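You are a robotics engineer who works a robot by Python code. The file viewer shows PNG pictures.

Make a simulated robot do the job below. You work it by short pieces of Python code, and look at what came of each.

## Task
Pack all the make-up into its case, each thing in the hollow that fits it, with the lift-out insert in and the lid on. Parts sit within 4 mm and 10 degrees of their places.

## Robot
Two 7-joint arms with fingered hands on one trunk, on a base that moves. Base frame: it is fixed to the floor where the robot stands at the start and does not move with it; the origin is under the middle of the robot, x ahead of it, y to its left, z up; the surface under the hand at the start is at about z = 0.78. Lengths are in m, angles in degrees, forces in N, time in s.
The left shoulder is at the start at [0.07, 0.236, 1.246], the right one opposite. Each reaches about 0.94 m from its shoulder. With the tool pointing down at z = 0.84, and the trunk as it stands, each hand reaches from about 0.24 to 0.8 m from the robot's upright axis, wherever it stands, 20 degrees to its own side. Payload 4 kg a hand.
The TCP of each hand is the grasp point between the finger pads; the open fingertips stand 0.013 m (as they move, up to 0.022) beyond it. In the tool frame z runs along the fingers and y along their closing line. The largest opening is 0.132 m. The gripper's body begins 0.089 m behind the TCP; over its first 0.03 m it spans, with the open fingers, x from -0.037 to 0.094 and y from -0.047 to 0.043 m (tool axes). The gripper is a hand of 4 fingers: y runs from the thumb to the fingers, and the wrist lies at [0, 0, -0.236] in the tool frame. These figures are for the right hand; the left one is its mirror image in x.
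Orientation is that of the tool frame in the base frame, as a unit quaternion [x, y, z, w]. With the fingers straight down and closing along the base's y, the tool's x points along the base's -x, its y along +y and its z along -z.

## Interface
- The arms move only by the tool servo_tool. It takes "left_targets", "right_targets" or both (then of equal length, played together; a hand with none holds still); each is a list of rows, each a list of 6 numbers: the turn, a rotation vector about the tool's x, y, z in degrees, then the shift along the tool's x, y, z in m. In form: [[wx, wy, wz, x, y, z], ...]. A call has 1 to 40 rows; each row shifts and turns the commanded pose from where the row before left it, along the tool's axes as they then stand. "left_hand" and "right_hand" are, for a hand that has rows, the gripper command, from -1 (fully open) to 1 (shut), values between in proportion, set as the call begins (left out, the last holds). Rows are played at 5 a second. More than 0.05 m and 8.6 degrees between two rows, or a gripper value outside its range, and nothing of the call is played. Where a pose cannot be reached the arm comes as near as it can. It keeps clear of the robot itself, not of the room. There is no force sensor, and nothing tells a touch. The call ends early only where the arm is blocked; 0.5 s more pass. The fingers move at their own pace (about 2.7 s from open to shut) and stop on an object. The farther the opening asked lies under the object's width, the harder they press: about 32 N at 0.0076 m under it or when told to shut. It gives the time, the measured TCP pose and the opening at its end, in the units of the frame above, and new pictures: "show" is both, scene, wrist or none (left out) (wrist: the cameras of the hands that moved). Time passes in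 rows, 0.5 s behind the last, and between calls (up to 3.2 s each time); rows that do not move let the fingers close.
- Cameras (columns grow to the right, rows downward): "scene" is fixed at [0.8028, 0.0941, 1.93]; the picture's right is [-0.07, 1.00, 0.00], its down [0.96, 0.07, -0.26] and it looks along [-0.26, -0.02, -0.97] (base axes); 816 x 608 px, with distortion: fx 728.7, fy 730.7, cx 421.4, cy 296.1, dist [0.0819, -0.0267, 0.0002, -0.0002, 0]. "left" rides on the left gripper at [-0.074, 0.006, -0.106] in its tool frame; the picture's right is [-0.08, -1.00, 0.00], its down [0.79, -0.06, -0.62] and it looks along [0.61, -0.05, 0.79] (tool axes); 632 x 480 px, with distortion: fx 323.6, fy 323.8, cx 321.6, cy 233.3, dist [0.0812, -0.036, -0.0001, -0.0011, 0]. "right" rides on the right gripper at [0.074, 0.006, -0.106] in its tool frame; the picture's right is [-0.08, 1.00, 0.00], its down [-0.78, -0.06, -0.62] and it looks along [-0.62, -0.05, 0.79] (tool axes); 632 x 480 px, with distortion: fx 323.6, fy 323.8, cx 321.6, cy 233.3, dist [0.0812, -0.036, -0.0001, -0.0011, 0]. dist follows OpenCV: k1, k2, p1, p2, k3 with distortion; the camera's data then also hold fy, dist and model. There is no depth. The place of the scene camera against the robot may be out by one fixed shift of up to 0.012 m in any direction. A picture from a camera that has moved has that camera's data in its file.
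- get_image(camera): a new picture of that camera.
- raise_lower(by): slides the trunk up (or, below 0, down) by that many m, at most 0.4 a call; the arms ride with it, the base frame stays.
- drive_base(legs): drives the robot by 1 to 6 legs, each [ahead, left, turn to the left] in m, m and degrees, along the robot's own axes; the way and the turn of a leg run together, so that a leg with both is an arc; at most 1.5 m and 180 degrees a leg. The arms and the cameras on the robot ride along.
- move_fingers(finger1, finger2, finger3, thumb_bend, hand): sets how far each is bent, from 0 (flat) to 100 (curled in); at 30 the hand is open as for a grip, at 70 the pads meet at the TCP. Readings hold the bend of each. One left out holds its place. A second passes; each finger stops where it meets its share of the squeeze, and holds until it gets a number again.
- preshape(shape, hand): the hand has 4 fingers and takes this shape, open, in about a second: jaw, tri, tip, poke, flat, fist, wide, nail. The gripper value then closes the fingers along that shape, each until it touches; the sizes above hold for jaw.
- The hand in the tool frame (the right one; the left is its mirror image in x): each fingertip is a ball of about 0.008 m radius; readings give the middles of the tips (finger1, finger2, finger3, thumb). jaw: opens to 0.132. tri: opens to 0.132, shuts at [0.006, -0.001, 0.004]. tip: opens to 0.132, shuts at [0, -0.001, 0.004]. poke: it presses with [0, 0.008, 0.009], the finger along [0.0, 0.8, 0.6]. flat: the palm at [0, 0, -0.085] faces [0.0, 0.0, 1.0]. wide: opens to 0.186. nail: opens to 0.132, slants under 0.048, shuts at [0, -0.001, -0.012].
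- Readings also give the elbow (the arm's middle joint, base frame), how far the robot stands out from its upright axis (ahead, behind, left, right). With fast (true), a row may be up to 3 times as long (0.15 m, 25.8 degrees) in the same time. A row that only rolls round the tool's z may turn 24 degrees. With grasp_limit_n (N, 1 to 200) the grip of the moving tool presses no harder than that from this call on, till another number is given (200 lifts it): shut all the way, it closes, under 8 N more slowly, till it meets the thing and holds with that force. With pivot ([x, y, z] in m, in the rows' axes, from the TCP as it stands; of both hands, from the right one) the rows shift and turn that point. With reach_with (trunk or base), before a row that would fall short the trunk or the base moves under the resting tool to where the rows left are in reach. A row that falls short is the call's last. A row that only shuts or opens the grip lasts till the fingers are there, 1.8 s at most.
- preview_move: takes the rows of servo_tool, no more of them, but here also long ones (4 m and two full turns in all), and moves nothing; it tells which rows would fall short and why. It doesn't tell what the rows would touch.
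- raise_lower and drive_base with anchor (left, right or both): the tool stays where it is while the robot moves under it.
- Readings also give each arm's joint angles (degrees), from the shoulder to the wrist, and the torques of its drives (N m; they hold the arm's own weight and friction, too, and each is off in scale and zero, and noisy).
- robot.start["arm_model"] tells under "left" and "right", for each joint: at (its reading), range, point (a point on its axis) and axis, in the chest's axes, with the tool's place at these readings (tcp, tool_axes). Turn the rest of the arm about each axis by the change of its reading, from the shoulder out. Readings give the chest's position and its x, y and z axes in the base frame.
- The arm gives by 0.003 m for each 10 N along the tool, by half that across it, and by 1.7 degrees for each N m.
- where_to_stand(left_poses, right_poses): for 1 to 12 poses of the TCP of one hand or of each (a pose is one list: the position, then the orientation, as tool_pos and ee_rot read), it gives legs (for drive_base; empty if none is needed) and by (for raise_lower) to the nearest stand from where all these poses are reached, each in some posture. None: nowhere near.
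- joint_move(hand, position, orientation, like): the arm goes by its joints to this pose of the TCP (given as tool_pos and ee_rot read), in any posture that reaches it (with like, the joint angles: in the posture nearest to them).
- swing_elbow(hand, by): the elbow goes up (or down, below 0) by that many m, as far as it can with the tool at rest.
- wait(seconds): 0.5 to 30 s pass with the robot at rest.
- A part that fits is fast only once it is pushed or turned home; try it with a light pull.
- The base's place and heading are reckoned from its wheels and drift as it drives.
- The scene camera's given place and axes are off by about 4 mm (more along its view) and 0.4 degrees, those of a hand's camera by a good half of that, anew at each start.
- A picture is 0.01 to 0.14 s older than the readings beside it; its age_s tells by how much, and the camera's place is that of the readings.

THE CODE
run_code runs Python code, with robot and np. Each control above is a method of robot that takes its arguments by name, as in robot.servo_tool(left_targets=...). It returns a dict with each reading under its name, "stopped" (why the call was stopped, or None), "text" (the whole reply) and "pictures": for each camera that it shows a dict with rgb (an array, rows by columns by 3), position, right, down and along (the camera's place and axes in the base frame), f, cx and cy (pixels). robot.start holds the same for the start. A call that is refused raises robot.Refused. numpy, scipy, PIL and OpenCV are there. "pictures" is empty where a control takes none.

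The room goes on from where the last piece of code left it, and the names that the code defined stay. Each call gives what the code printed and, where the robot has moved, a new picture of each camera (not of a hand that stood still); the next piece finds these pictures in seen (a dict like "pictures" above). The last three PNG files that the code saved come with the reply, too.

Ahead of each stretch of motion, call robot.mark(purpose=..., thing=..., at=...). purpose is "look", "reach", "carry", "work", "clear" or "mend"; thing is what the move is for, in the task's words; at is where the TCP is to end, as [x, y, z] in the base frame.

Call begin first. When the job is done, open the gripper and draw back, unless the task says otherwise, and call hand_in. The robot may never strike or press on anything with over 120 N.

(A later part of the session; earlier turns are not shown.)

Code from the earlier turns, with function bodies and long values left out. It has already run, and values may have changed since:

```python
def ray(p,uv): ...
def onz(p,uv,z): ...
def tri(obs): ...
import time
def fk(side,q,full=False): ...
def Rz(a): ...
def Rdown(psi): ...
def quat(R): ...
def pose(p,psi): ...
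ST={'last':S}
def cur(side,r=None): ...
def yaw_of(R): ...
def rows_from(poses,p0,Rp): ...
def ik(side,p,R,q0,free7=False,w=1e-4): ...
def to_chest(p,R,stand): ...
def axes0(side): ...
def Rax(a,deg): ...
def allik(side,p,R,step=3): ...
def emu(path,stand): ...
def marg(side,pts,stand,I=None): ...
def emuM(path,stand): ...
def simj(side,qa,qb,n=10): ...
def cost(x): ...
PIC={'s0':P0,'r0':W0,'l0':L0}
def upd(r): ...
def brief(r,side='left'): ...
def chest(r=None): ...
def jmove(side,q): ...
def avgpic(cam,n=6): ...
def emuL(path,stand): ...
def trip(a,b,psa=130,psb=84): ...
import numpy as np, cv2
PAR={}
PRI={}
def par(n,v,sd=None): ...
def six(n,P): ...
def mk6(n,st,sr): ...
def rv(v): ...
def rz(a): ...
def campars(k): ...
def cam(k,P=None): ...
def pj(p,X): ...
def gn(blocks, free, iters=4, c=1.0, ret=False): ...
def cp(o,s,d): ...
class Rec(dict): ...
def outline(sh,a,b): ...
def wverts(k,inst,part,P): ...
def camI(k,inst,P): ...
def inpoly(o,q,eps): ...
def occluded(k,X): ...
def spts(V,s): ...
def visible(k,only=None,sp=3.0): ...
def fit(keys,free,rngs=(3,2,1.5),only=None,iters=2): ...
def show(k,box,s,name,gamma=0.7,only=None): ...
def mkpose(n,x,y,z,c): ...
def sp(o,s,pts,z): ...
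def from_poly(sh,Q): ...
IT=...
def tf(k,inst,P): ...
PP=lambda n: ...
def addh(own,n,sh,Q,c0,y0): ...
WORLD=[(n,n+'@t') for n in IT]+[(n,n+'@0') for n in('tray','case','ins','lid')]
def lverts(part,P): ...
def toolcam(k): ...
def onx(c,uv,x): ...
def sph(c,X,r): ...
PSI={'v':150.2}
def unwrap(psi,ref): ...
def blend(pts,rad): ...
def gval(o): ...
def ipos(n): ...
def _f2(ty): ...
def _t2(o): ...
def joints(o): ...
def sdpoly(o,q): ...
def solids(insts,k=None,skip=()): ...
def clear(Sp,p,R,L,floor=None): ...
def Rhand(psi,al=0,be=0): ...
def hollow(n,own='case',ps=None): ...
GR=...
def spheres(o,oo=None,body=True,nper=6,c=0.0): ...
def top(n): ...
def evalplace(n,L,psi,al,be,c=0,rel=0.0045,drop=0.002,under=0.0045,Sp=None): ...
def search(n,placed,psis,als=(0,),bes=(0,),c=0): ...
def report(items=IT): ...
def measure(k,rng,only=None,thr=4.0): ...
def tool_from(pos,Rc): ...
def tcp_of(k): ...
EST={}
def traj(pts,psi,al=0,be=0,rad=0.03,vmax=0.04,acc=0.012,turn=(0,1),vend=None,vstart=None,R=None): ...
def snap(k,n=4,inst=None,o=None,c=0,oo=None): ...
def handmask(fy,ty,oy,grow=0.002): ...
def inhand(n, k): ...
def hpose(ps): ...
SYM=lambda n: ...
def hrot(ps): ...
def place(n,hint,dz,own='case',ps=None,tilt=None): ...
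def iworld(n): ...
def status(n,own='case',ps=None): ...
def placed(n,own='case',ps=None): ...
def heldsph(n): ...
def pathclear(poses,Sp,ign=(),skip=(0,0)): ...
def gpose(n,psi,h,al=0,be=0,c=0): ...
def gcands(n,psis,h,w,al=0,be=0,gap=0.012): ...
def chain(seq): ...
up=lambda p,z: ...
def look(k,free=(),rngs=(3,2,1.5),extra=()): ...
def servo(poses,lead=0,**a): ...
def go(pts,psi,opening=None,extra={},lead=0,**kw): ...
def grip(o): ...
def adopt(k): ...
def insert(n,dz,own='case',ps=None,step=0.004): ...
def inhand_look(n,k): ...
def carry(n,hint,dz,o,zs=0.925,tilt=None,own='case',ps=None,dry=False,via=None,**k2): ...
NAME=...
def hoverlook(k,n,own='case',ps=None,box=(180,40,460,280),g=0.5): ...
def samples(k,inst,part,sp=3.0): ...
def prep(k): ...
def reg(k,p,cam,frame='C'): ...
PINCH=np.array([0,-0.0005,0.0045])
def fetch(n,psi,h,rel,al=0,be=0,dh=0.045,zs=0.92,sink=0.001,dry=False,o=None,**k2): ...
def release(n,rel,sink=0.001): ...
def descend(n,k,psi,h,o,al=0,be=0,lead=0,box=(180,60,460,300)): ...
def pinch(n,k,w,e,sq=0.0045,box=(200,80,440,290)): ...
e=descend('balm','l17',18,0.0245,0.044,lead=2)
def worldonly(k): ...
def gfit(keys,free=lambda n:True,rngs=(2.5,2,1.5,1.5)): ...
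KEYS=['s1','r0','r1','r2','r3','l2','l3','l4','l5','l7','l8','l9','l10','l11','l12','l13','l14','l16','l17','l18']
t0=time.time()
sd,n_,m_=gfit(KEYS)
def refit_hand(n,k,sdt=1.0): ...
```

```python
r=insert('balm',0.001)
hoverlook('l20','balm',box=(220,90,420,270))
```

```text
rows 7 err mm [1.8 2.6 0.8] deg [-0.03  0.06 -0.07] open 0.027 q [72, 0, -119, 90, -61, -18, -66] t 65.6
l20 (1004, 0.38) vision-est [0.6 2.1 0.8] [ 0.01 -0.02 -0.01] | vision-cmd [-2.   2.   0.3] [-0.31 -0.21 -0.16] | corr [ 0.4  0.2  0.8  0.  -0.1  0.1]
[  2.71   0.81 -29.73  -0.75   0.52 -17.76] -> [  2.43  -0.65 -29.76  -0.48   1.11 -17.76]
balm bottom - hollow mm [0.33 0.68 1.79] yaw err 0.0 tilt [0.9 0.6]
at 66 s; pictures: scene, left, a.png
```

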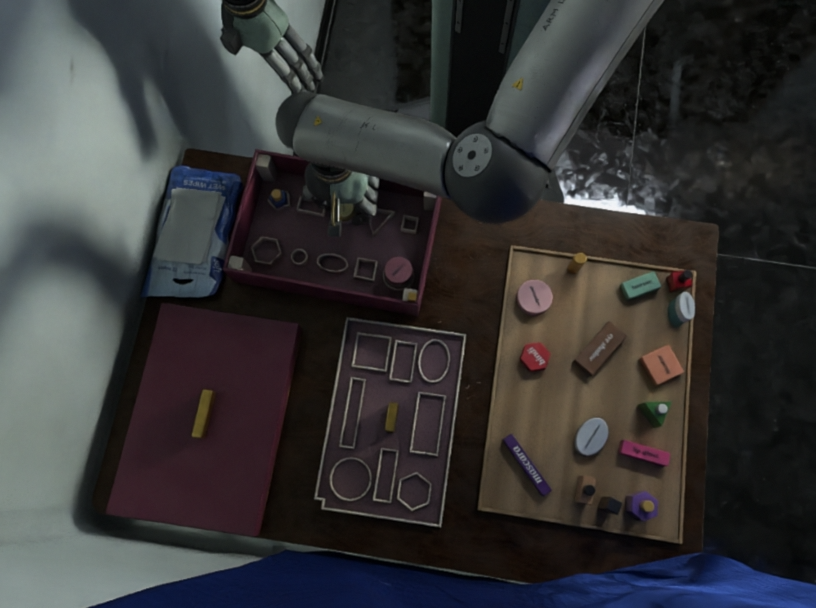

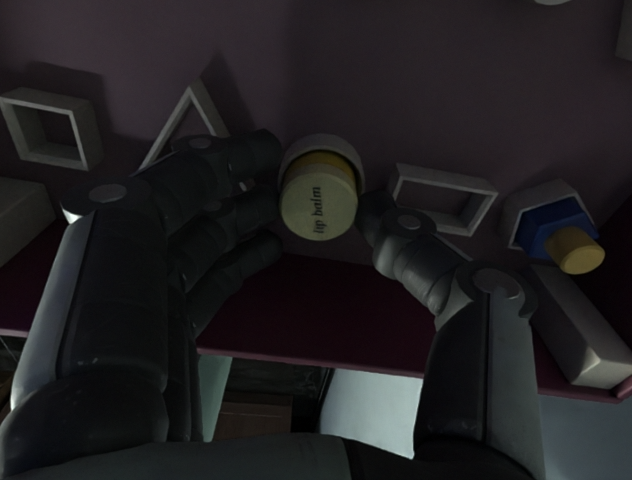

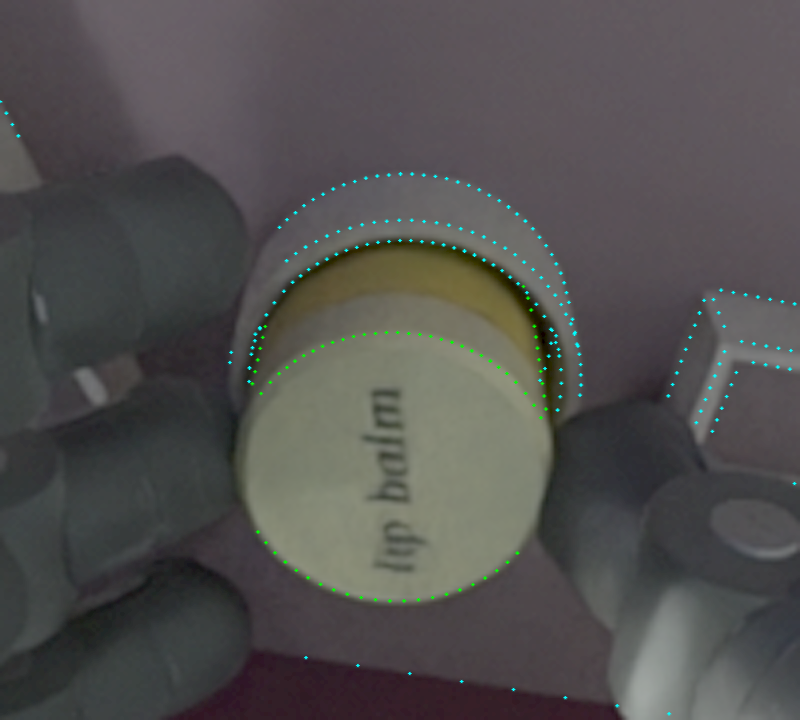

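```python
placed('balm')
GR['found']=(0.014,0.049)
for n in('black',):
    pl_=[m for m in GR if m!=n]
    for psi_ in(83,173,-7,-97):print(psi_,search(n,pl_,[psi_],(-20,-10,0,10,20),(-15,-10,-5,0,5,10,15))[:3])
print(chain([(up(EST['p'],0.93),0,0,0),(up(hollow('black')[0],0.93),-97,0,0),(up(hollow('black')[0],0.84),-97,0,0)]))
gcands('lip',[30,50,70,90],0.049,0.0188)
gcands('polish',[20,50,80,110,140,170],0.0465,0.0132)
gcands('teal',[7.4],0.0475,0.0226)
gcands('tri',[20,50,80,110,140],0.0485,0.0134)
gcands('found',[-10,20,50,80,110,140,170],0.049,0.014)
gcands('hexp',[-10,20,50,80,110,140,170],0.048,0.0156)
gcands('black',[-22,68,158],0.048,0.018)
print({n:(round(PAR[n+'@t.c'],1),round(hollow(n)[1],1)) for n in GR})
```

```text
83 [(3.9, 83, -20, -15, 'case/post:0'), (2.2, 83, -20, -10, 'case/post:0'), (1.0, 83, -10, -15, 'case/post:0')]
173 [(2.3, 173, -20, 10, 'tri/cap:1'), (1.7, 173, 0, 5, 'case/wall:3'), (1.6, 173, 10, 5, 'case/wall:3')]
-7 [(-0.1, -7, 0, -15, 'case/post:2'), (-2.0, -7, 0, -10, 'case/wall:0'), (-2.6, -7, -10, -15, 'case/wall:2')]
-97 [(7.9, -97, 20, 15, 'case/wall:2'), (7.9, -97, 20, 10, 'case/wall:2'), (7.9, -97, 20, 5, 'case/wall:2')]
every row is in reach
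lip 30 others 37.4 tray/rim:1 | self 5.6 lip/body:1 | outer closed 9.9
lip 50 others 37.0 tray/rim:1 | self 5.5 lip/body:1 | outer closed 9.9
lip 70 others 37.0 tray/rim:1 | self 5.5 lip/body:1 | outer closed 10.0
lip 90 others 37.0 tray/rim:1 | self 5.5 lip/body:1 | outer closed 10.0
polish 20 others 17.1 teal/body:3 | self 5.5 polish/cap:1 | outer closed 11.3
polish 50 others 3.9 teal/body:3 | self 5.6 polish/cap:1 | outer closed 11.3
polish 80 others -6.3 teal/body:3 | self 5.5 polish/cap:1 | outer closed 11.1
polish 110 others 0.8 teal/body:3 | self 5.5 polish/cap:1 | outer closed 11.3
polish 140 others 14.2 teal/body:3 | self 5.6 polish/cap:1 | outer closed 11.3
polish 170 others 10.4 teal/body:2 | self 5.5 polish/cap:1 | outer closed 11.1
teal 7.4 others 15.6 polish/body:2 | self 5.4 teal/body:1 | outer closed 3.3
tri 20 others 27.7 orange/body:2 | self 2.2 tri/body:1 | outer closed 8.1
tri 50 others 27.8 orange/body:2 | self 2.0 tri/body:1 | outer closed 8.4
tri 80 others 30.8 orange/body:1 | self 3.3 tri/body:3 | outer closed 3.7
tri 110 others 29.0 orange/body:0 | self 3.1 tri/body:3 | outer closed 3.2
tri 140 others 26.9 orange/body:0 | self 2.2 tri/body:1 | outer closed 8.1
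found -10 others -6.4 black/body:1 | self 5.2 found/cap:1 | outer closed 3.1
found 20 others -11.4 black/body:0 | self 5.3 found/cap:1 | outer closed 3.9
found 50 others -0.1 black/body:0 | self 1.9 found/body:1 | outer closed 3.2
found 80 others 15.3 black/body:0 | self 1.9 found/body:1 | outer closed 9.0
found 110 others 5.1 black/body:3 | self 1.9 found/body:1 | outer closed 3.3
found 140 others -3.4 black/body:3 | self 5.2 found/body:1 | outer closed 3.9
found 170 others -3.8 black/body:3 | self 5.2 found/cap:1 | outer closed 3.1
hexp -10 others 0.5 black/body:3 | self 2.9 hexp/body:1 | outer closed 5.3
hexp 20 others 4.3 black/body:3 | self 2.5 hexp/body:1 | outer closed 4.0
hexp 50 others 16.5 black/body:3 | self 2.9 hexp/body:1 | outer closed 5.3
hexp 80 others 20.9 black/body:2 | self 2.5 hexp/body:1 | outer closed 4.0
hexp 110 others 4.6 black/body:2 | self 2.9 hexp/body:1 | outer closed 5.3
hexp 140 others -8.7 black/body:2 | self 2.5 hexp/body:1 | outer closed 4.0
hexp 170 others -2.6 black/body:1 | self 2.9 hexp/body:1 | outer closed 5.3
black -22 others -5.3 hexp/cap:2 | self 5.6 black/body:1 | outer closed 7.1
black 68 others 2.4 hexp/body:0 | self 5.6 black/body:1 | outer closed 7.1
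black 158 others -7.4 found/cap:1 | self 5.6 black/body:1 | outer closed 7.1
{'cream': (np.float64(0.0), np.float64(-7.2)), 'blue': (np.float64(-31.0), np.float64(-7.2)), 'balm': (np.float64(0.0), np.float64(-7.2)), 'lip': (np.float64(-0.0), np.float64(-7.2)), 'black': (np.float64(67.7), np.float64(-7.2)), 'teal': (np.float64(7.4), np.float64(82.8)), 'found': (np.float64(-9.5), np.float64(82.7)), 'polish': (np.float64(103.1), np.float64(-7.2)), 'tri': (np.float64(6.5), np.float64(-7.2)), 'hexp': (np.float64(-4.3), np.float64(22.8))}
at 66 s; pictures: scene
```

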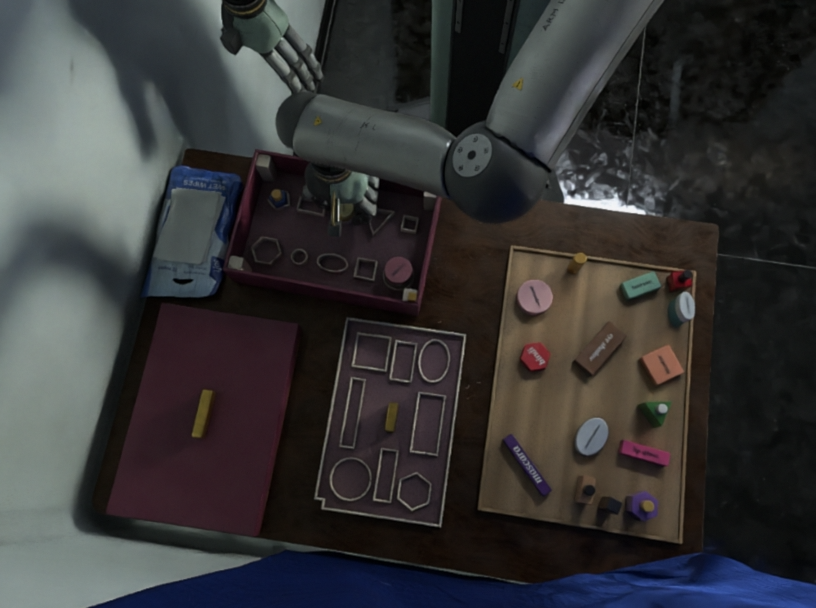

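```python
def release(n,rel,sink=0.001):
    robot.mark(purpose='clear',thing=NAME[n],at=(EST['p']-[0,0,sink]).round(3).tolist())
    r=servo([(EST['p']-[0,0,sink],EST['R'])]*4,left_hand=gval(rel));print(np.array(r['left_fingertips'])[:,1].round(4).tolist());return r
r=release('balm',0.039,0.001)
r=fetch('lip',55,0.049,0.039,dh=0.04)
look('l21',['lip@t.']);print(ipos('lip'))
c=show('l21',(100,0,560,330),2,'a.png',0.6)
```

```text
rows 4 err mm [ 0.1  0.4 -2.5] deg [ 0.07  0.09 -0.06] open 0.0387 q [72, 0, -119, 89, -60, -18, -66] t 67.4
[0.0268, 0.0285, 0.0272, -0.0288]
('4 6 14 23 44 50 49 49 48 50 50 50 48 43 34 30', (np.float64(0.003552716036027673), 'balm/body:1'))
rows 16 err mm [-0.  -1.9 -1.3] deg [ 0.1   0.31 -0.08] open 0.0383 q [74, 74, -121, 128, -53, -30, -55] t 71.7
l21 (998, 0.27) vision-est [-0.5 -2.1 -0.1] [0.03 0.31 0.13] | vision-cmd [-1.6 -0.  -1.6] [-0.29  0.1  -0.04] | corr [ 0.4  0.1  0.7 -0.   0.   0. ]
[0.43935748 0.3054282  0.78846527]
at 72 s; pictures: scene, left, a.png
```

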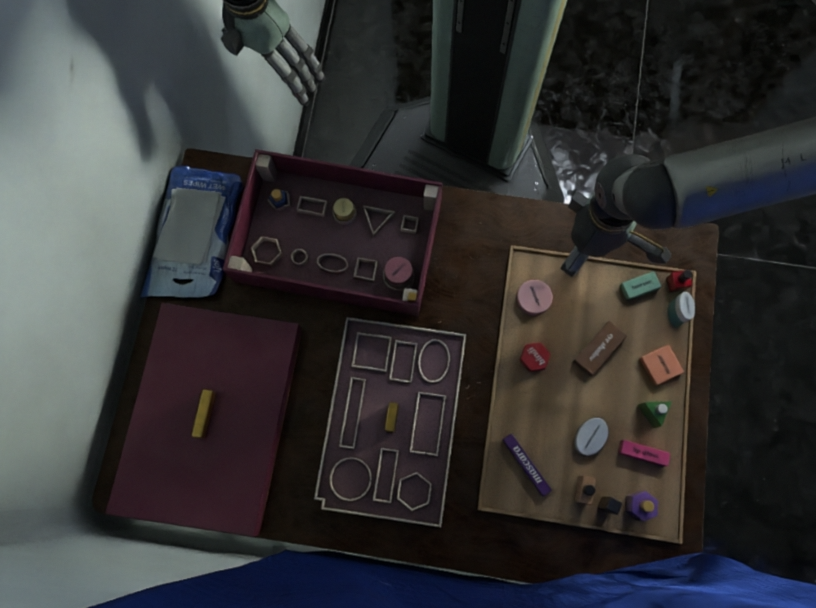

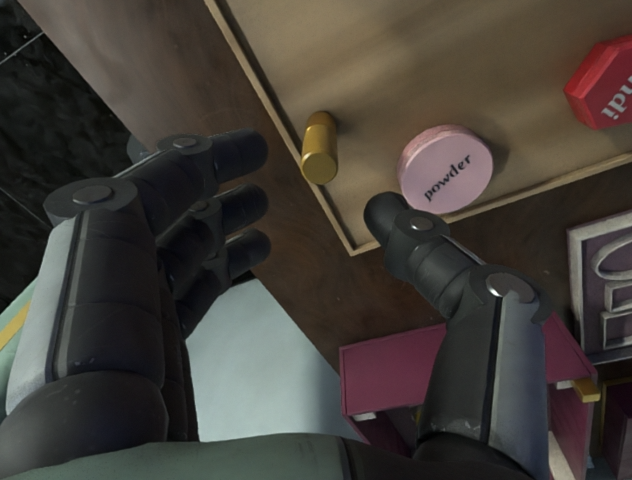

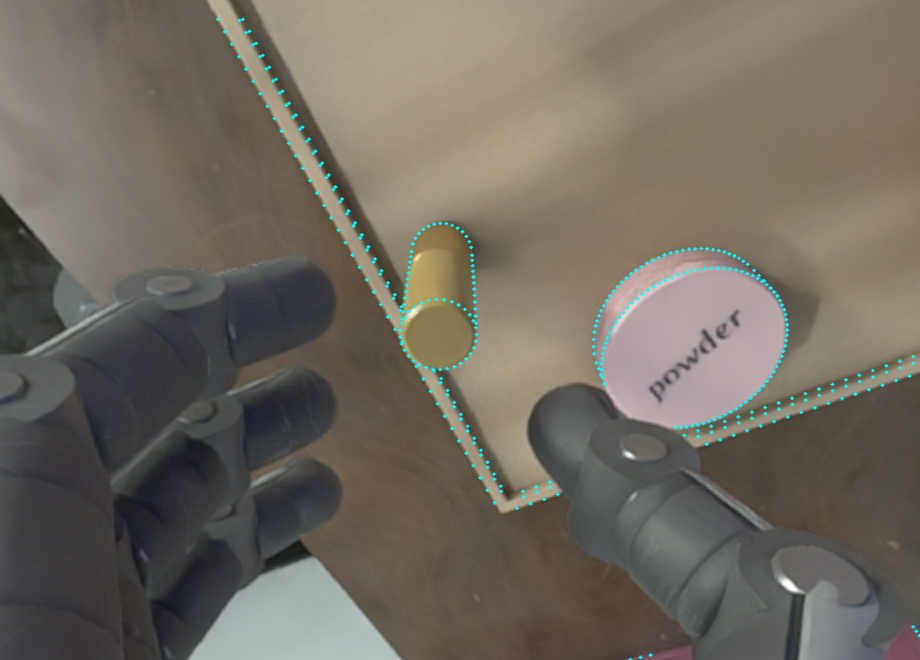

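```python
look('l22',['lip@t.']);print(ipos('lip'),PIC['l22']['position']-PIC['l21']['position'])
```

```text
l22 (996, 0.28) vision-est [ 0. -0. -0.] [ 0. -0. -0.] | vision-cmd [-1.6 -0.  -1.6] [-0.29  0.1  -0.04] | corr [ 0.4  0.1  0.7 -0.   0.   0. ]
[0.43935925 0.30542766 0.78846527] [0. 0. 0.]
at 72 s; pictures: none, as the robot has not moved
```

```python
def descend(n,k,psi,h,o,al=0,be=0,lead=0):
    pg,Rg=gpose(n,psi,h,al,be)
    r=go([up(pg,EST['p'][2]-0.012),pg],psi,al=al,be=be,rad=0.008,opening=o,acc=0.007,lead=lead,vend=(0.006,0.005))
    look(k,[n+'@t.']);e=EST['R'].T@(ipos(n)+[0,0,h]-EST['p'])-PINCH
    print('pinch off mm',(e*1000).round(1),np.array(r['left_fingertips'])[:,1].round(4).tolist());return e
def pinch(n,k,w,e,sq=0.0045,box=(200,80,440,290),g=0.6):
    d=np.array([e[0],e[1],0]) if np.hypot(e[0],e[1])>0.001 else np.zeros(3)
    r=servo([(EST['p']+EST['R']@d,EST['R'])]*5,left_hand=gval(w-sq));print(np.array(r['left_fingertips'])[:,1].round(4).tolist())
    snap(k);ps=inhand(n,k);WORLD.remove((n,n+'@t'));WORLD.append((n,ps));PIC[k]['inst']=list(WORLD)
    q=fit([k],lambda m:m.startswith(k+'.'),rngs=(3,2,1.5),only=worldonly(k));print(k,q[1:],end=' ');adopt(k);refit_hand(n,k,1.5);show(k,box,4,'a.png',g)
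e=descend('lip','l23',55,0.049,0.031)
if np.abs(e).max()<0.003:pinch('lip','l24',0.0188,e)
```

```text
rows 6 err mm [ 0.8  1.5 -1.1] deg [ 0.05 -0.1   0.03] open 0.0298 q [69, 71, -122, 122, -45, -31, -60] t 73.2
l23 (597, 0.25) vision-est [1.1 0.7 0.5] [ 0.06 -0.11  0.05] | vision-cmd [-0.6  0.5 -1.1] [-0.22 -0.01  0.02] | corr [-0.7  0.   0.6 -0.   0.1  0. ]
pinch off mm [1.  0.6 0.5] [0.0235, 0.0246, 0.0244, -0.0249]
rows 5 err mm [0.6 1.3 0. ] deg [-0.01  0.01 -0.03] open 0.0154 q [69, 71, -122, 122, -46, -32, -60] t 74.7
[0.0118, 0.0177, 0.011, -0.015]
l24 (516, 0.31) vision-est [0.2 0.1 0. ] [-0.01  0.04 -0.03] | vision-cmd [-0.4  0.6 -1. ] [-0.23  0.03 -0.01] | corr [ 0.3 -1.2  1.3 -0.1  0.   0.1]
(15, 0.98) in hand [ -0.3   -0.37 -54.07   0.03   0.09 -55.02] -> [  0.26  -0.26 -54.06  -0.18  -0.13 -55.02]
at 75 s; pictures: scene, left, a.png
```

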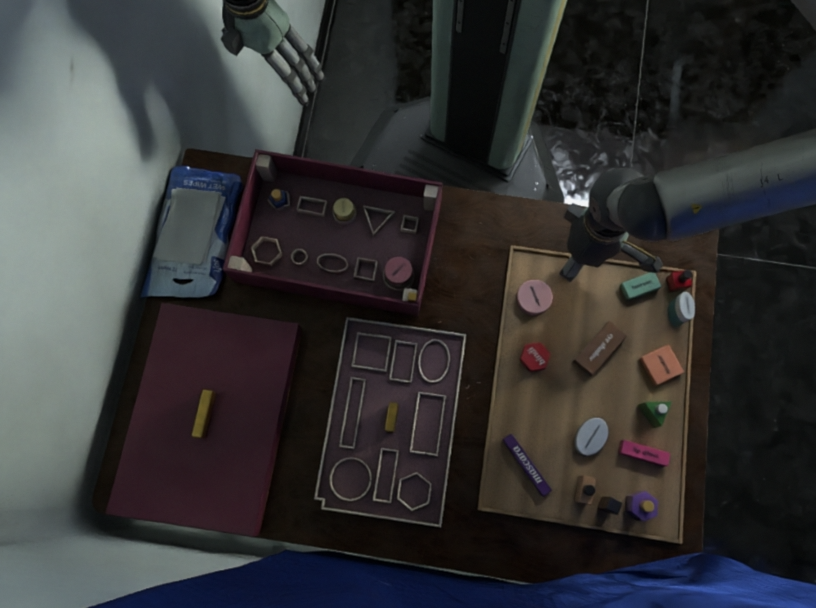

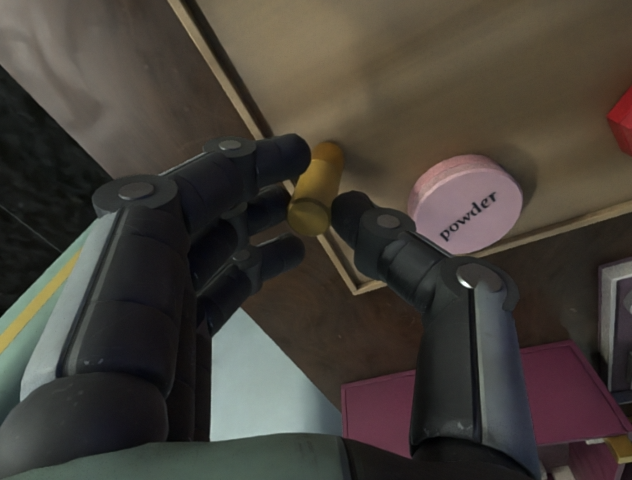

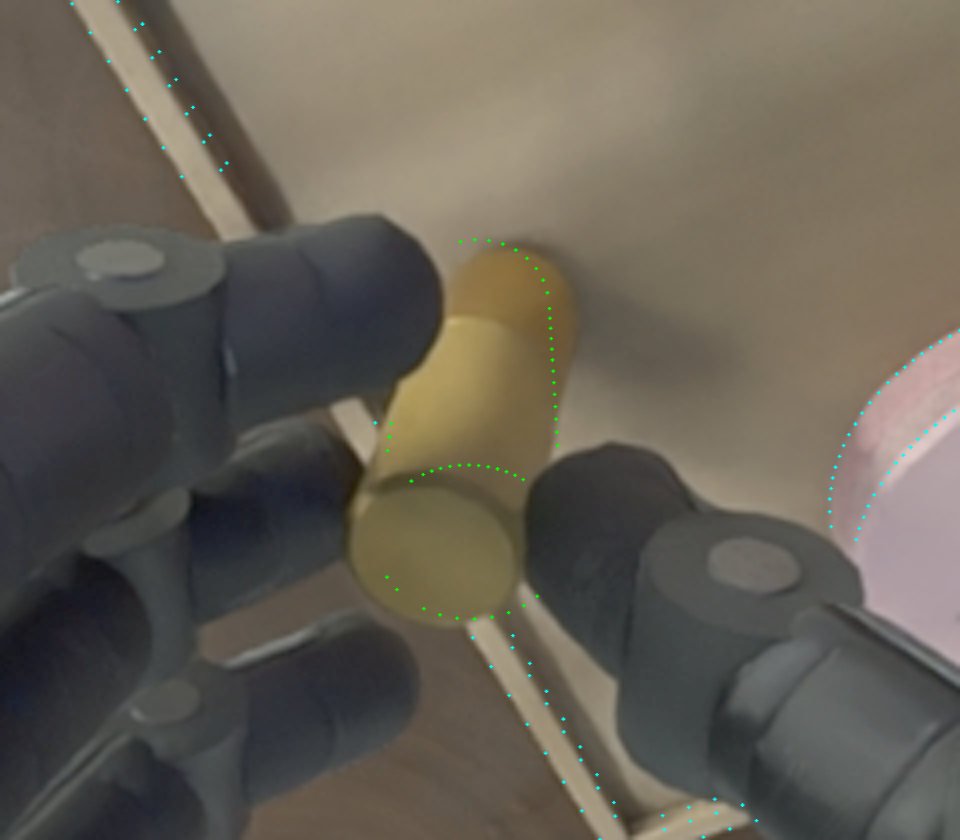

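```python
ps='lip@h';PAR[ps+'.y']=-0.0042;PAR[ps+'.a']=-7.5;PRI[ps+'.a']=(-7.5,5);PRI[ps+'.b']=(0,3);PRI[ps+'.z']=(-0.0535,0.0008)
snap('l25');fit(['l25'],lambda m:m.startswith('l25.'),rngs=(3,2,1.5),only=worldonly('l25'));adopt('l25');print(PIC['l25']['tips'])
print(fit(['l25'],lambda m:m.startswith(ps),rngs=(5,4,3,2,1.5),only=[ps])[1:],hpose(ps))
c=show('l25',(240,110,400,270),6,'a.png',0.55)
```

```text
vision-est [0. 0. 0.] [-0.  0.  0.] | vision-cmd [-0.4  0.6 -1. ] [-0.23  0.03 -0.01] | corr [ 0.3 -1.2  1.3 -0.1  0.   0.1]
[[-0.0229  0.0118  0.003 ]
 [-0.0002  0.0177  0.0058]
 [ 0.0239  0.011   0.0032]
 [-0.0007 -0.015   0.002 ]]
(45, 0.15) [ -0.53  -4.16 -53.47  -7.96  -0.19 -55.02]
at 75 s; pictures: a.png
```

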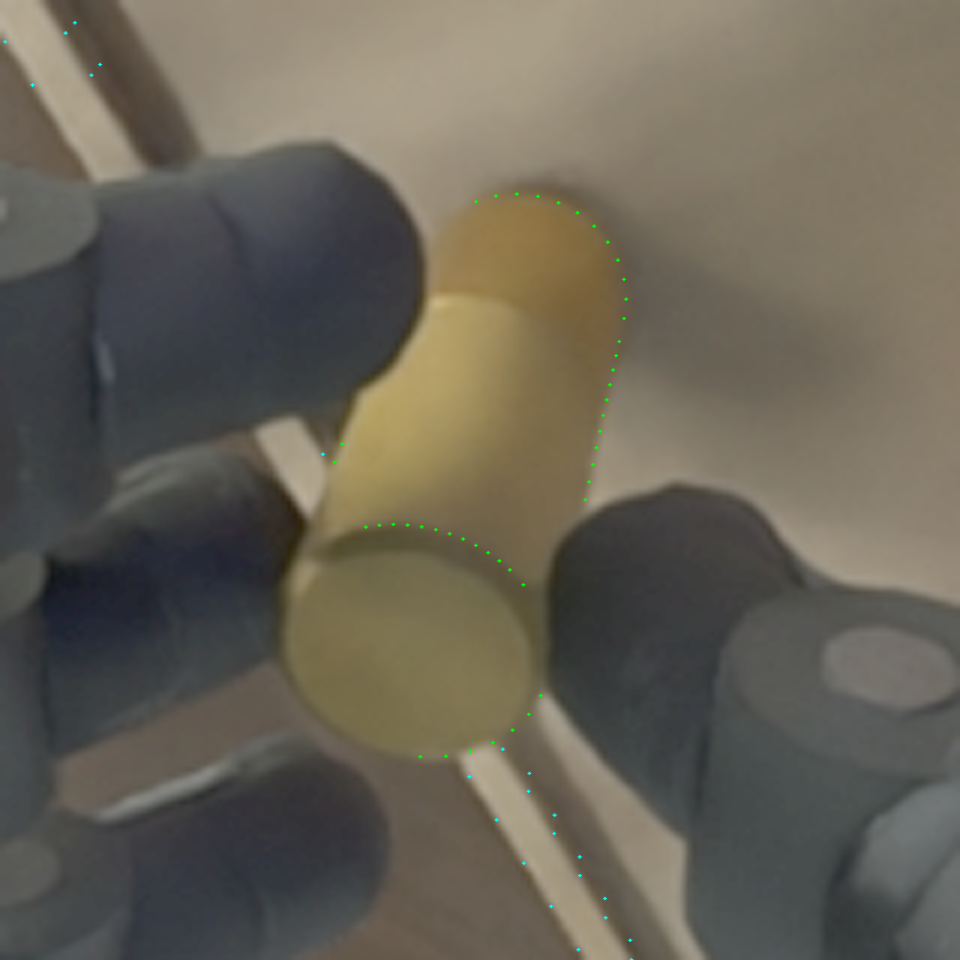

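```python
def carry(n,hint,dz,o,zs=0.925,tilt=None,own='case',ps=None,dry=False,via=None,minc=0.003,**k2):
    pp,Rp,psi=place(n,hint,dz,own,ps,tilt);psi=unwrap(psi,hint)
    kw=dict(R=Rp,rad=[(0.05,0.08),(0.06,0.04)],vstart=(0.006,0.008),turn=(0.05,-0.05),vend=(0.009,0.005));kw.update(k2)
    pts=[up(EST['p'],zs)]+(via or[])+[up(pp,zs),pp]
    poses=traj(pts,psi,**kw)[0];a=pathclear(poses,spheres(o));b=pathclear(poses,heldsph(n))
    print('psi',round(psi,1),'hand',a[0],a[1][1],'| item',b[0],b[1][1])
    if dry:return
    assert a[1][0]>minc and b[1][0]>minc
    robot.mark(purpose='carry',thing=NAME[n],at=place(n,hint,0.0,own,ps,tilt)[0].round(3).tolist())
    return go(pts,psi,**kw)
r=carry('lip',85,0.018,0.0188,zs=0.945)
hoverlook('l26','lip',box=(220,70,420,270))
```

```text
psi 85.0 hand 40 49 50 50 50 50 50 50 50 50 50 50 50 50 50 46 29 22 18 15 case/wall:3 | item 13 15 30 50 50 50 50 50 48 38 39 50 50 50 50 43 25 14 9 5 case/Hlip:9
rows 20 err mm [-2.2  0.8 -0.7] deg [-0.04 -0.34 -0.36] open 0.0139 q [76, -3, -114, 66, -63, 3, 1] t 79.6
l26 (860, 0.36) vision-est [-2.9  1.7 -1.2] [-0.15 -0.32 -0.37] | vision-cmd [-3.4  2.4 -0.4] [-0.38 -0.29 -0.38] | corr [ 0.7 -0.5  0.2 -0.   0.  -0. ]
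[ -0.53  -4.16 -53.47  -7.96  -0.19 -55.02] -> [  0.51  -0.92 -53.62  -2.2   -0.48 -55.02]
lip bottom - hollow mm [-5.73  2.93 17.1 ] yaw err -0.0 tilt [ 5.4 -0.7]
at 80 s; pictures: scene, left, a.png
```

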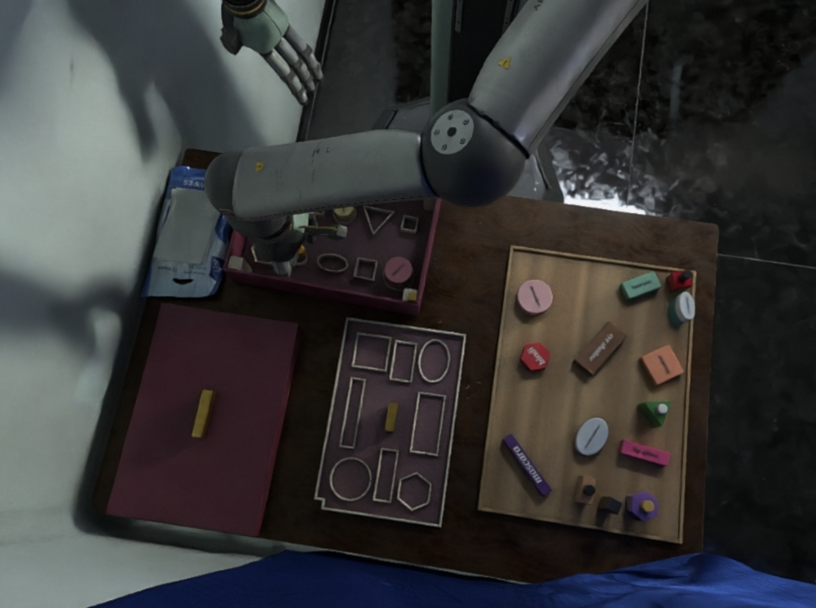

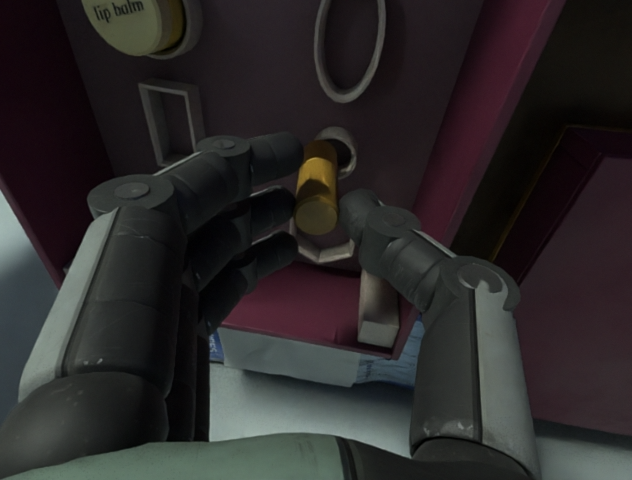

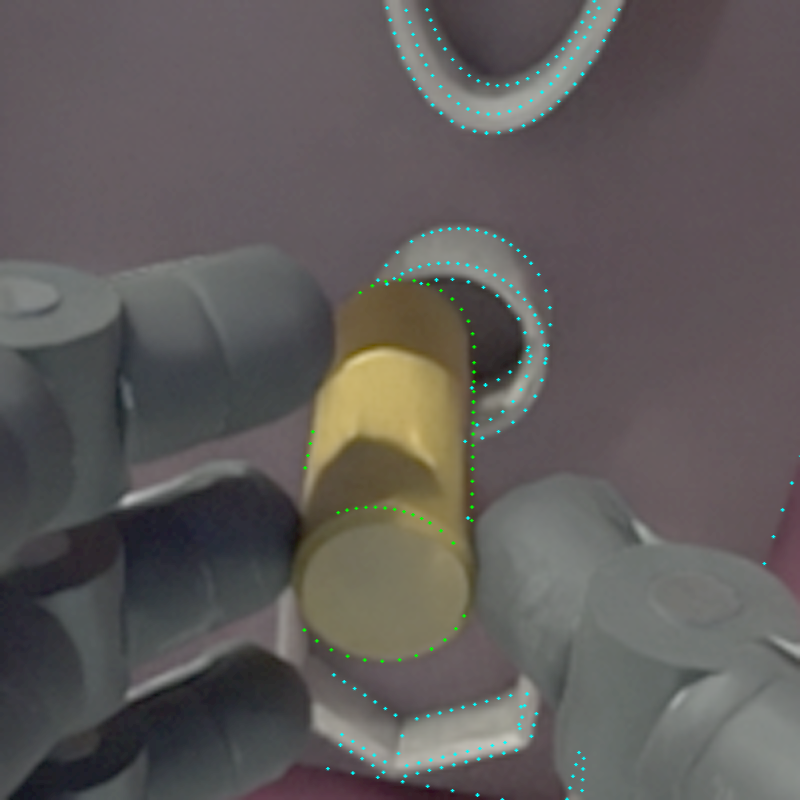

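```python
def align(n,dz,own='case',ps=None,tilt=None):
    pp,Rp,psi=place(n,PSI['v'],dz,own,ps,tilt);psi=unwrap(psi,PSI['v'])
    return go([pp],psi,R=Rp,acc=0.003,vmax=0.012)
print(ST['last']['left_fingertips'])
r=align('lip',0.0152)
PRI['lip@h.a']=(-2.2,3)
hoverlook('l27','lip',box=(240,90,400,260))
```

```text
[[-0.0234, 0.0142, 0.0052], [0.0002, 0.0158, 0.0064], [0.0237, 0.0155, 0.0049], [-0.0002, -0.0175, 0.0047]]
rows 4 err mm [ 0.1 -1.   0.3] deg [ 0.31  0.12 -0.03] open 0.0139 q [76, -4, -114, 70, -63, -3, 5] t 80.8
l27 (865, 0.45) vision-est [-0.2 -0.5  0.8] [0.2  0.16 0.06] | vision-cmd [-3.6  1.9  0.4] [-0.19 -0.14 -0.32] | corr [-0.6 -0.6  0.5  0.   0.   0.1]
[  0.51  -0.92 -53.62  -2.2   -0.48 -55.02] -> [  0.36  -0.07 -53.6   -0.51   0.07 -55.02]
lip bottom - hollow mm [-1.24 -0.41 16.02] yaw err -0.0 tilt [1.9 0.2]
at 81 s; pictures: scene, left, a.png
```

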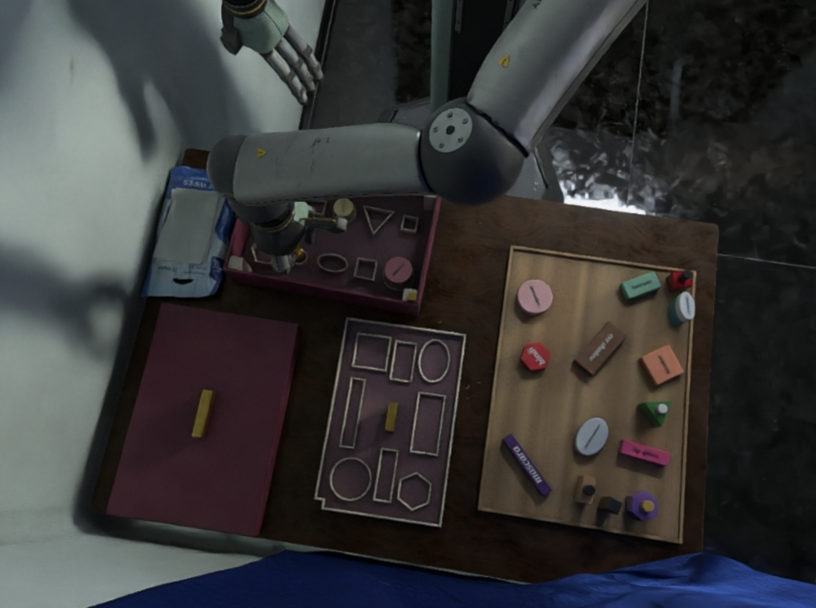

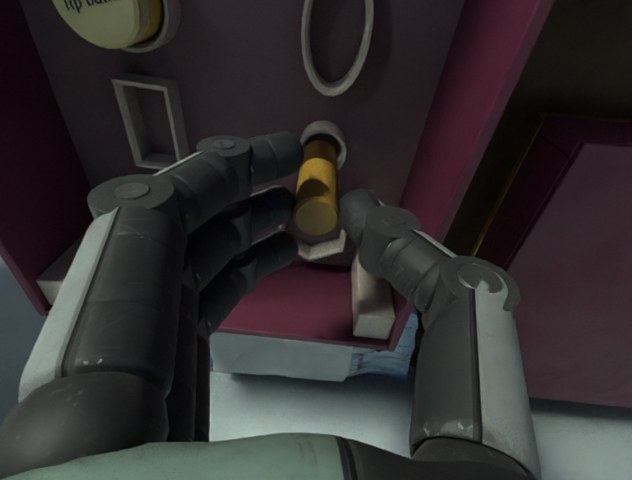

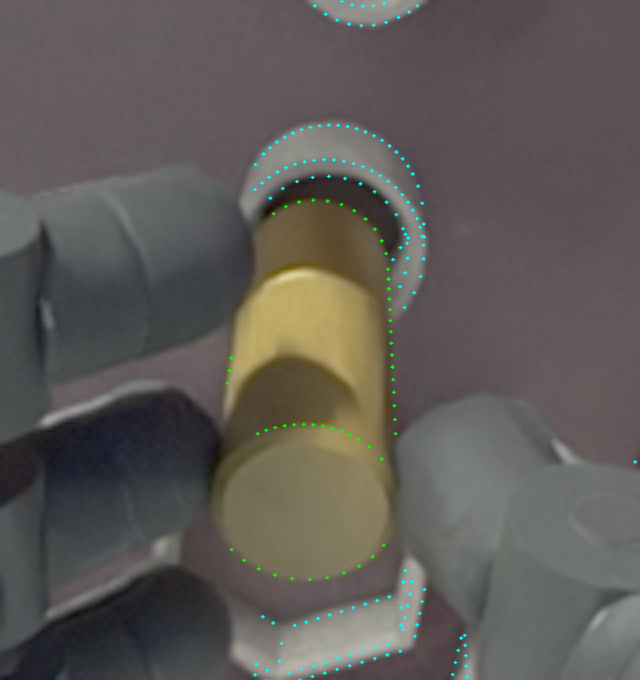

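```python
r=insert('lip',0.001)
hoverlook('l28','lip',box=(240,90,400,260))
```

```text
rows 6 err mm [-0.1 -0.4 -0.6] deg [ 0.03 -0.11 -0.  ] open 0.0139 q [75, -4, -116, 68, -62, -3, 4] t 82.5
l28 (891, 0.42) vision-est [0.2 0.2 0. ] [ 0.06 -0.19 -0.07] | vision-cmd [-3.4  2.   0.4] [-0.13 -0.33 -0.39] | corr [-0.4 -1.  -0.6  0.  -0.  -0. ]
[  0.36  -0.07 -53.6   -0.51   0.07 -55.02] -> [  0.3   -0.91 -53.51  -1.74  -0.32 -55.02]
lip bottom - hollow mm [1.23 0.16 1.05] yaw err 0.0 tilt [ 0.4 -0.1]
at 83 s; pictures: scene, left, a.png
```

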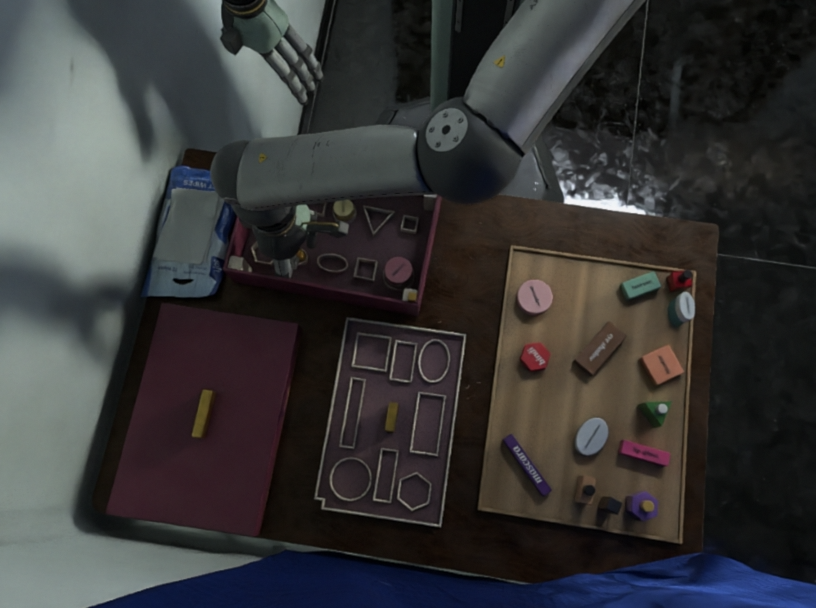

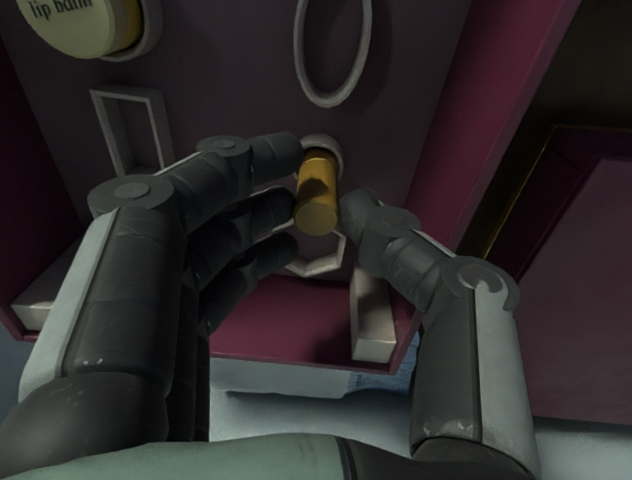

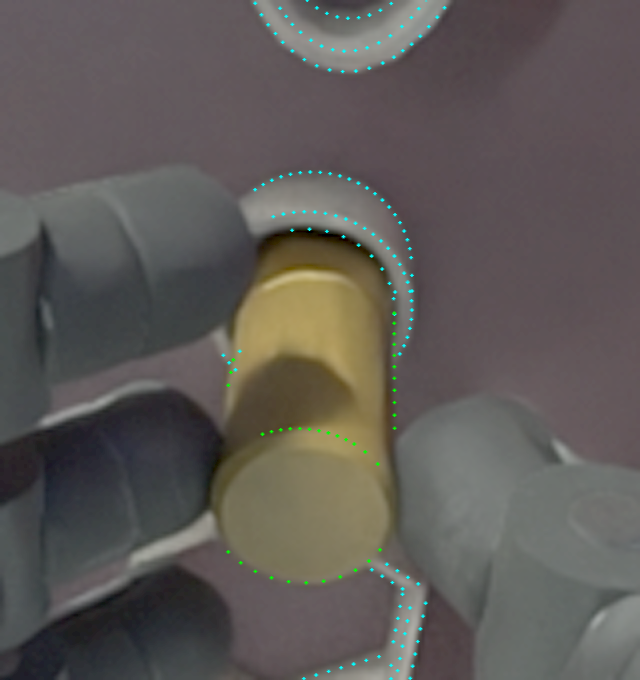

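```python
pg,_=gpose('teal',7.4,0.0475);pp=hollow('teal')[0]+[0,0,0.052]
t=chain([(up(EST['p'],0.92),85,0,0),(up(pg,0.905),7.4,0,0),(pg,7.4,0,0),(up(pg,0.945),7.4,0,0),(up(pp,0.945),83,0,0),(pp,83,0,0)]);print(t)
assert t.startswith('every')
placed('lip');r=release('lip',0.028,0.0008)
r=fetch('teal',7.4,0.0475,0.028,dh=0.04,vend=(0.008,0.006))
look('l29',['teal@t.','polish@t.']);print(ipos('teal'),PAR['teal@t.c'])
c=show('l29',(100,0,560,330),2,'a.png',0.6)
```

```text
every row is in reach
rows 4 err mm [ 0.7  1.4 -0.4] deg [0.06 0.16 0.06] open 0.0281 q [74, -4, -116, 68, -61, -3, 4] t 84.5
[0.0222, 0.0221, 0.023, -0.023]
('3 5 19 41 50 50 50 48 44 50 50 50 50 50 50 50 50 50 43 36 31 27', (np.float64(0.002775387634649684), 'lip/body:1'))
rows 22 err mm [-0.5  0.3 -1. ] deg [-0.12  0.11  0.05] open 0.0282 q [79, 95, -123, 112, -48, -14, -137] t 90.0
l29 (588, 0.23) vision-est [-0.7  0.7 -0.7] [-0.26  0.25  0.01] | vision-cmd [-0.   2.5 -1.4] [-0.39 -0.08 -0.38] | corr [ 0.2 -0.2  1.1 -0.   0.   0. ]
[0.50388287 0.46731757 0.78846527] 5.9137020834535825
at 90 s; pictures: scene, left, a.png
```

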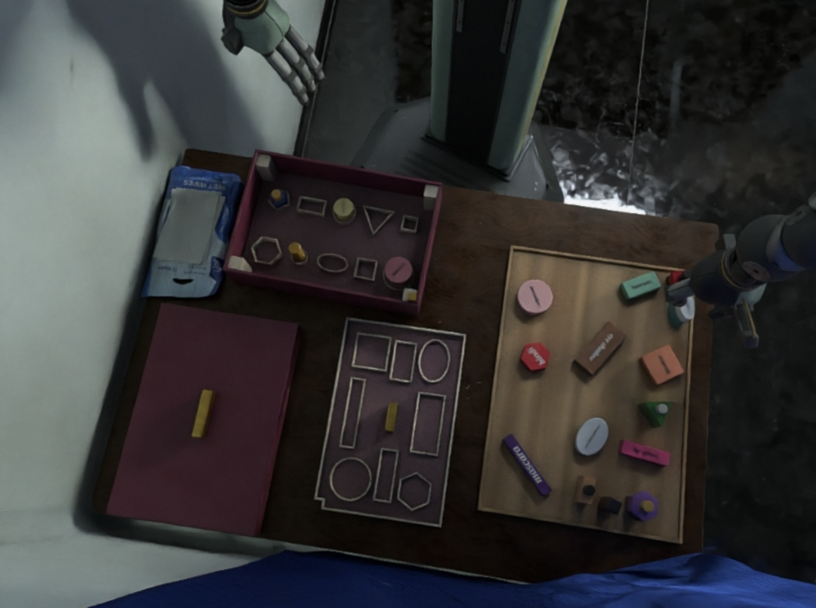

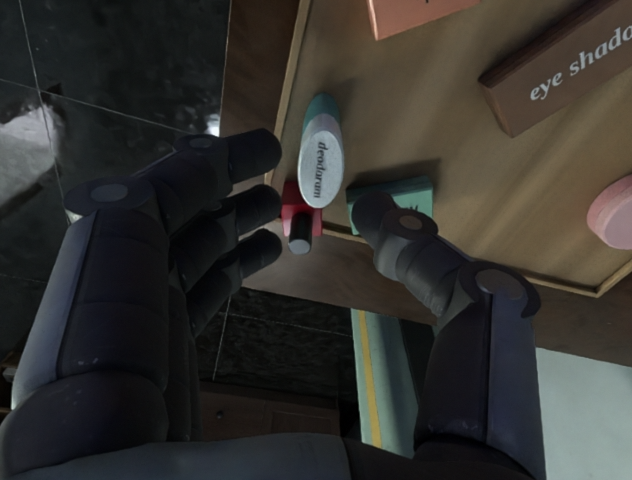

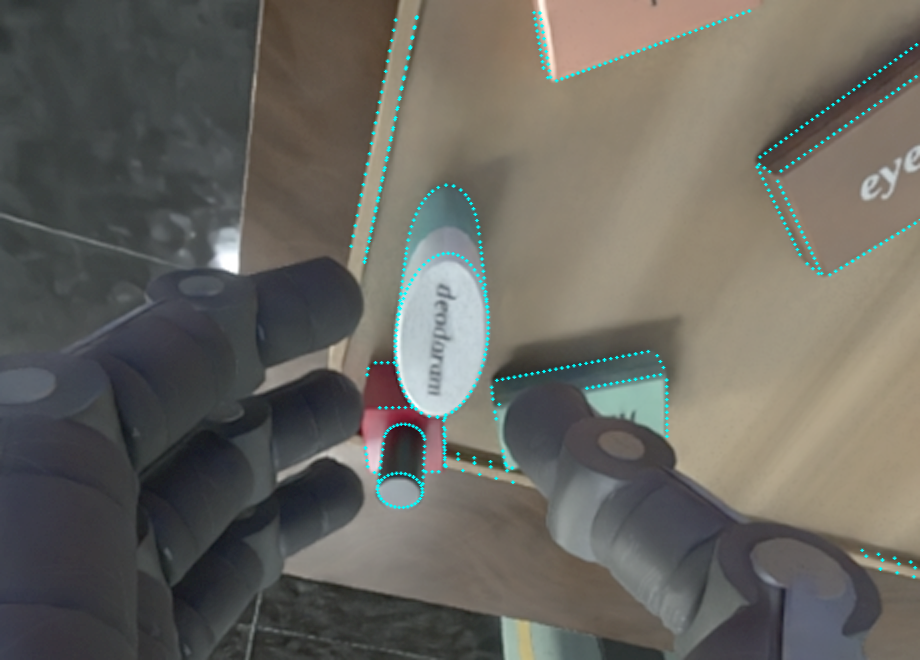

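```python
e=descend('teal','l30',6.2,0.046,0.035,lead=1)
if np.abs(e).max()<0.003:pinch('teal','l31',0.0226,e,sq=0.0035)
```

```text
rows 7 err mm [ 0.5 -1.2 -0.9] deg [ 0.24 -0.1   0.34] open 0.0348 q [74, 89, -126, 107, -39, -14, -137] t 92.1
l30 (418, 0.35) vision-est [ 0.3 -1.1 -0.6] [ 0.08 -0.02  0.37] | vision-cmd [ 0.3  1.1 -1.9] [-0.31 -0.1  -0.01] | corr [ 0.4  0.7  0.8  0.  -0.  -0. ]
pinch off mm [-0.3  1.1 -0.6] [0.0247, 0.0246, 0.0251, -0.0275]
rows 5 err mm [ 0.  -0.4 -0. ] deg [ 0.15 -0.08 -0.03] open 0.0194 q [74, 89, -126, 107, -39, -14, -137] t 93.6
[0.0134, 0.0184, 0.0138, -0.0163]
l31 (321, 0.33) vision-est [ 0.1 -0.4  0.9] [-0.02  0.02  0.04] | vision-cmd [ 0.3  0.6 -1.1] [-0.33 -0.07  0.03] | corr [-0.7  0.7  0.7 -0.   0.  -0. ]
(44, 0.28) in hand [ -0.03  -0.12 -50.82  -0.06   0.     0.04] -> [ -0.53  -0.72 -50.84  -2.08   0.57  -3.34]
at 94 s; pictures: scene, left, a.png
```

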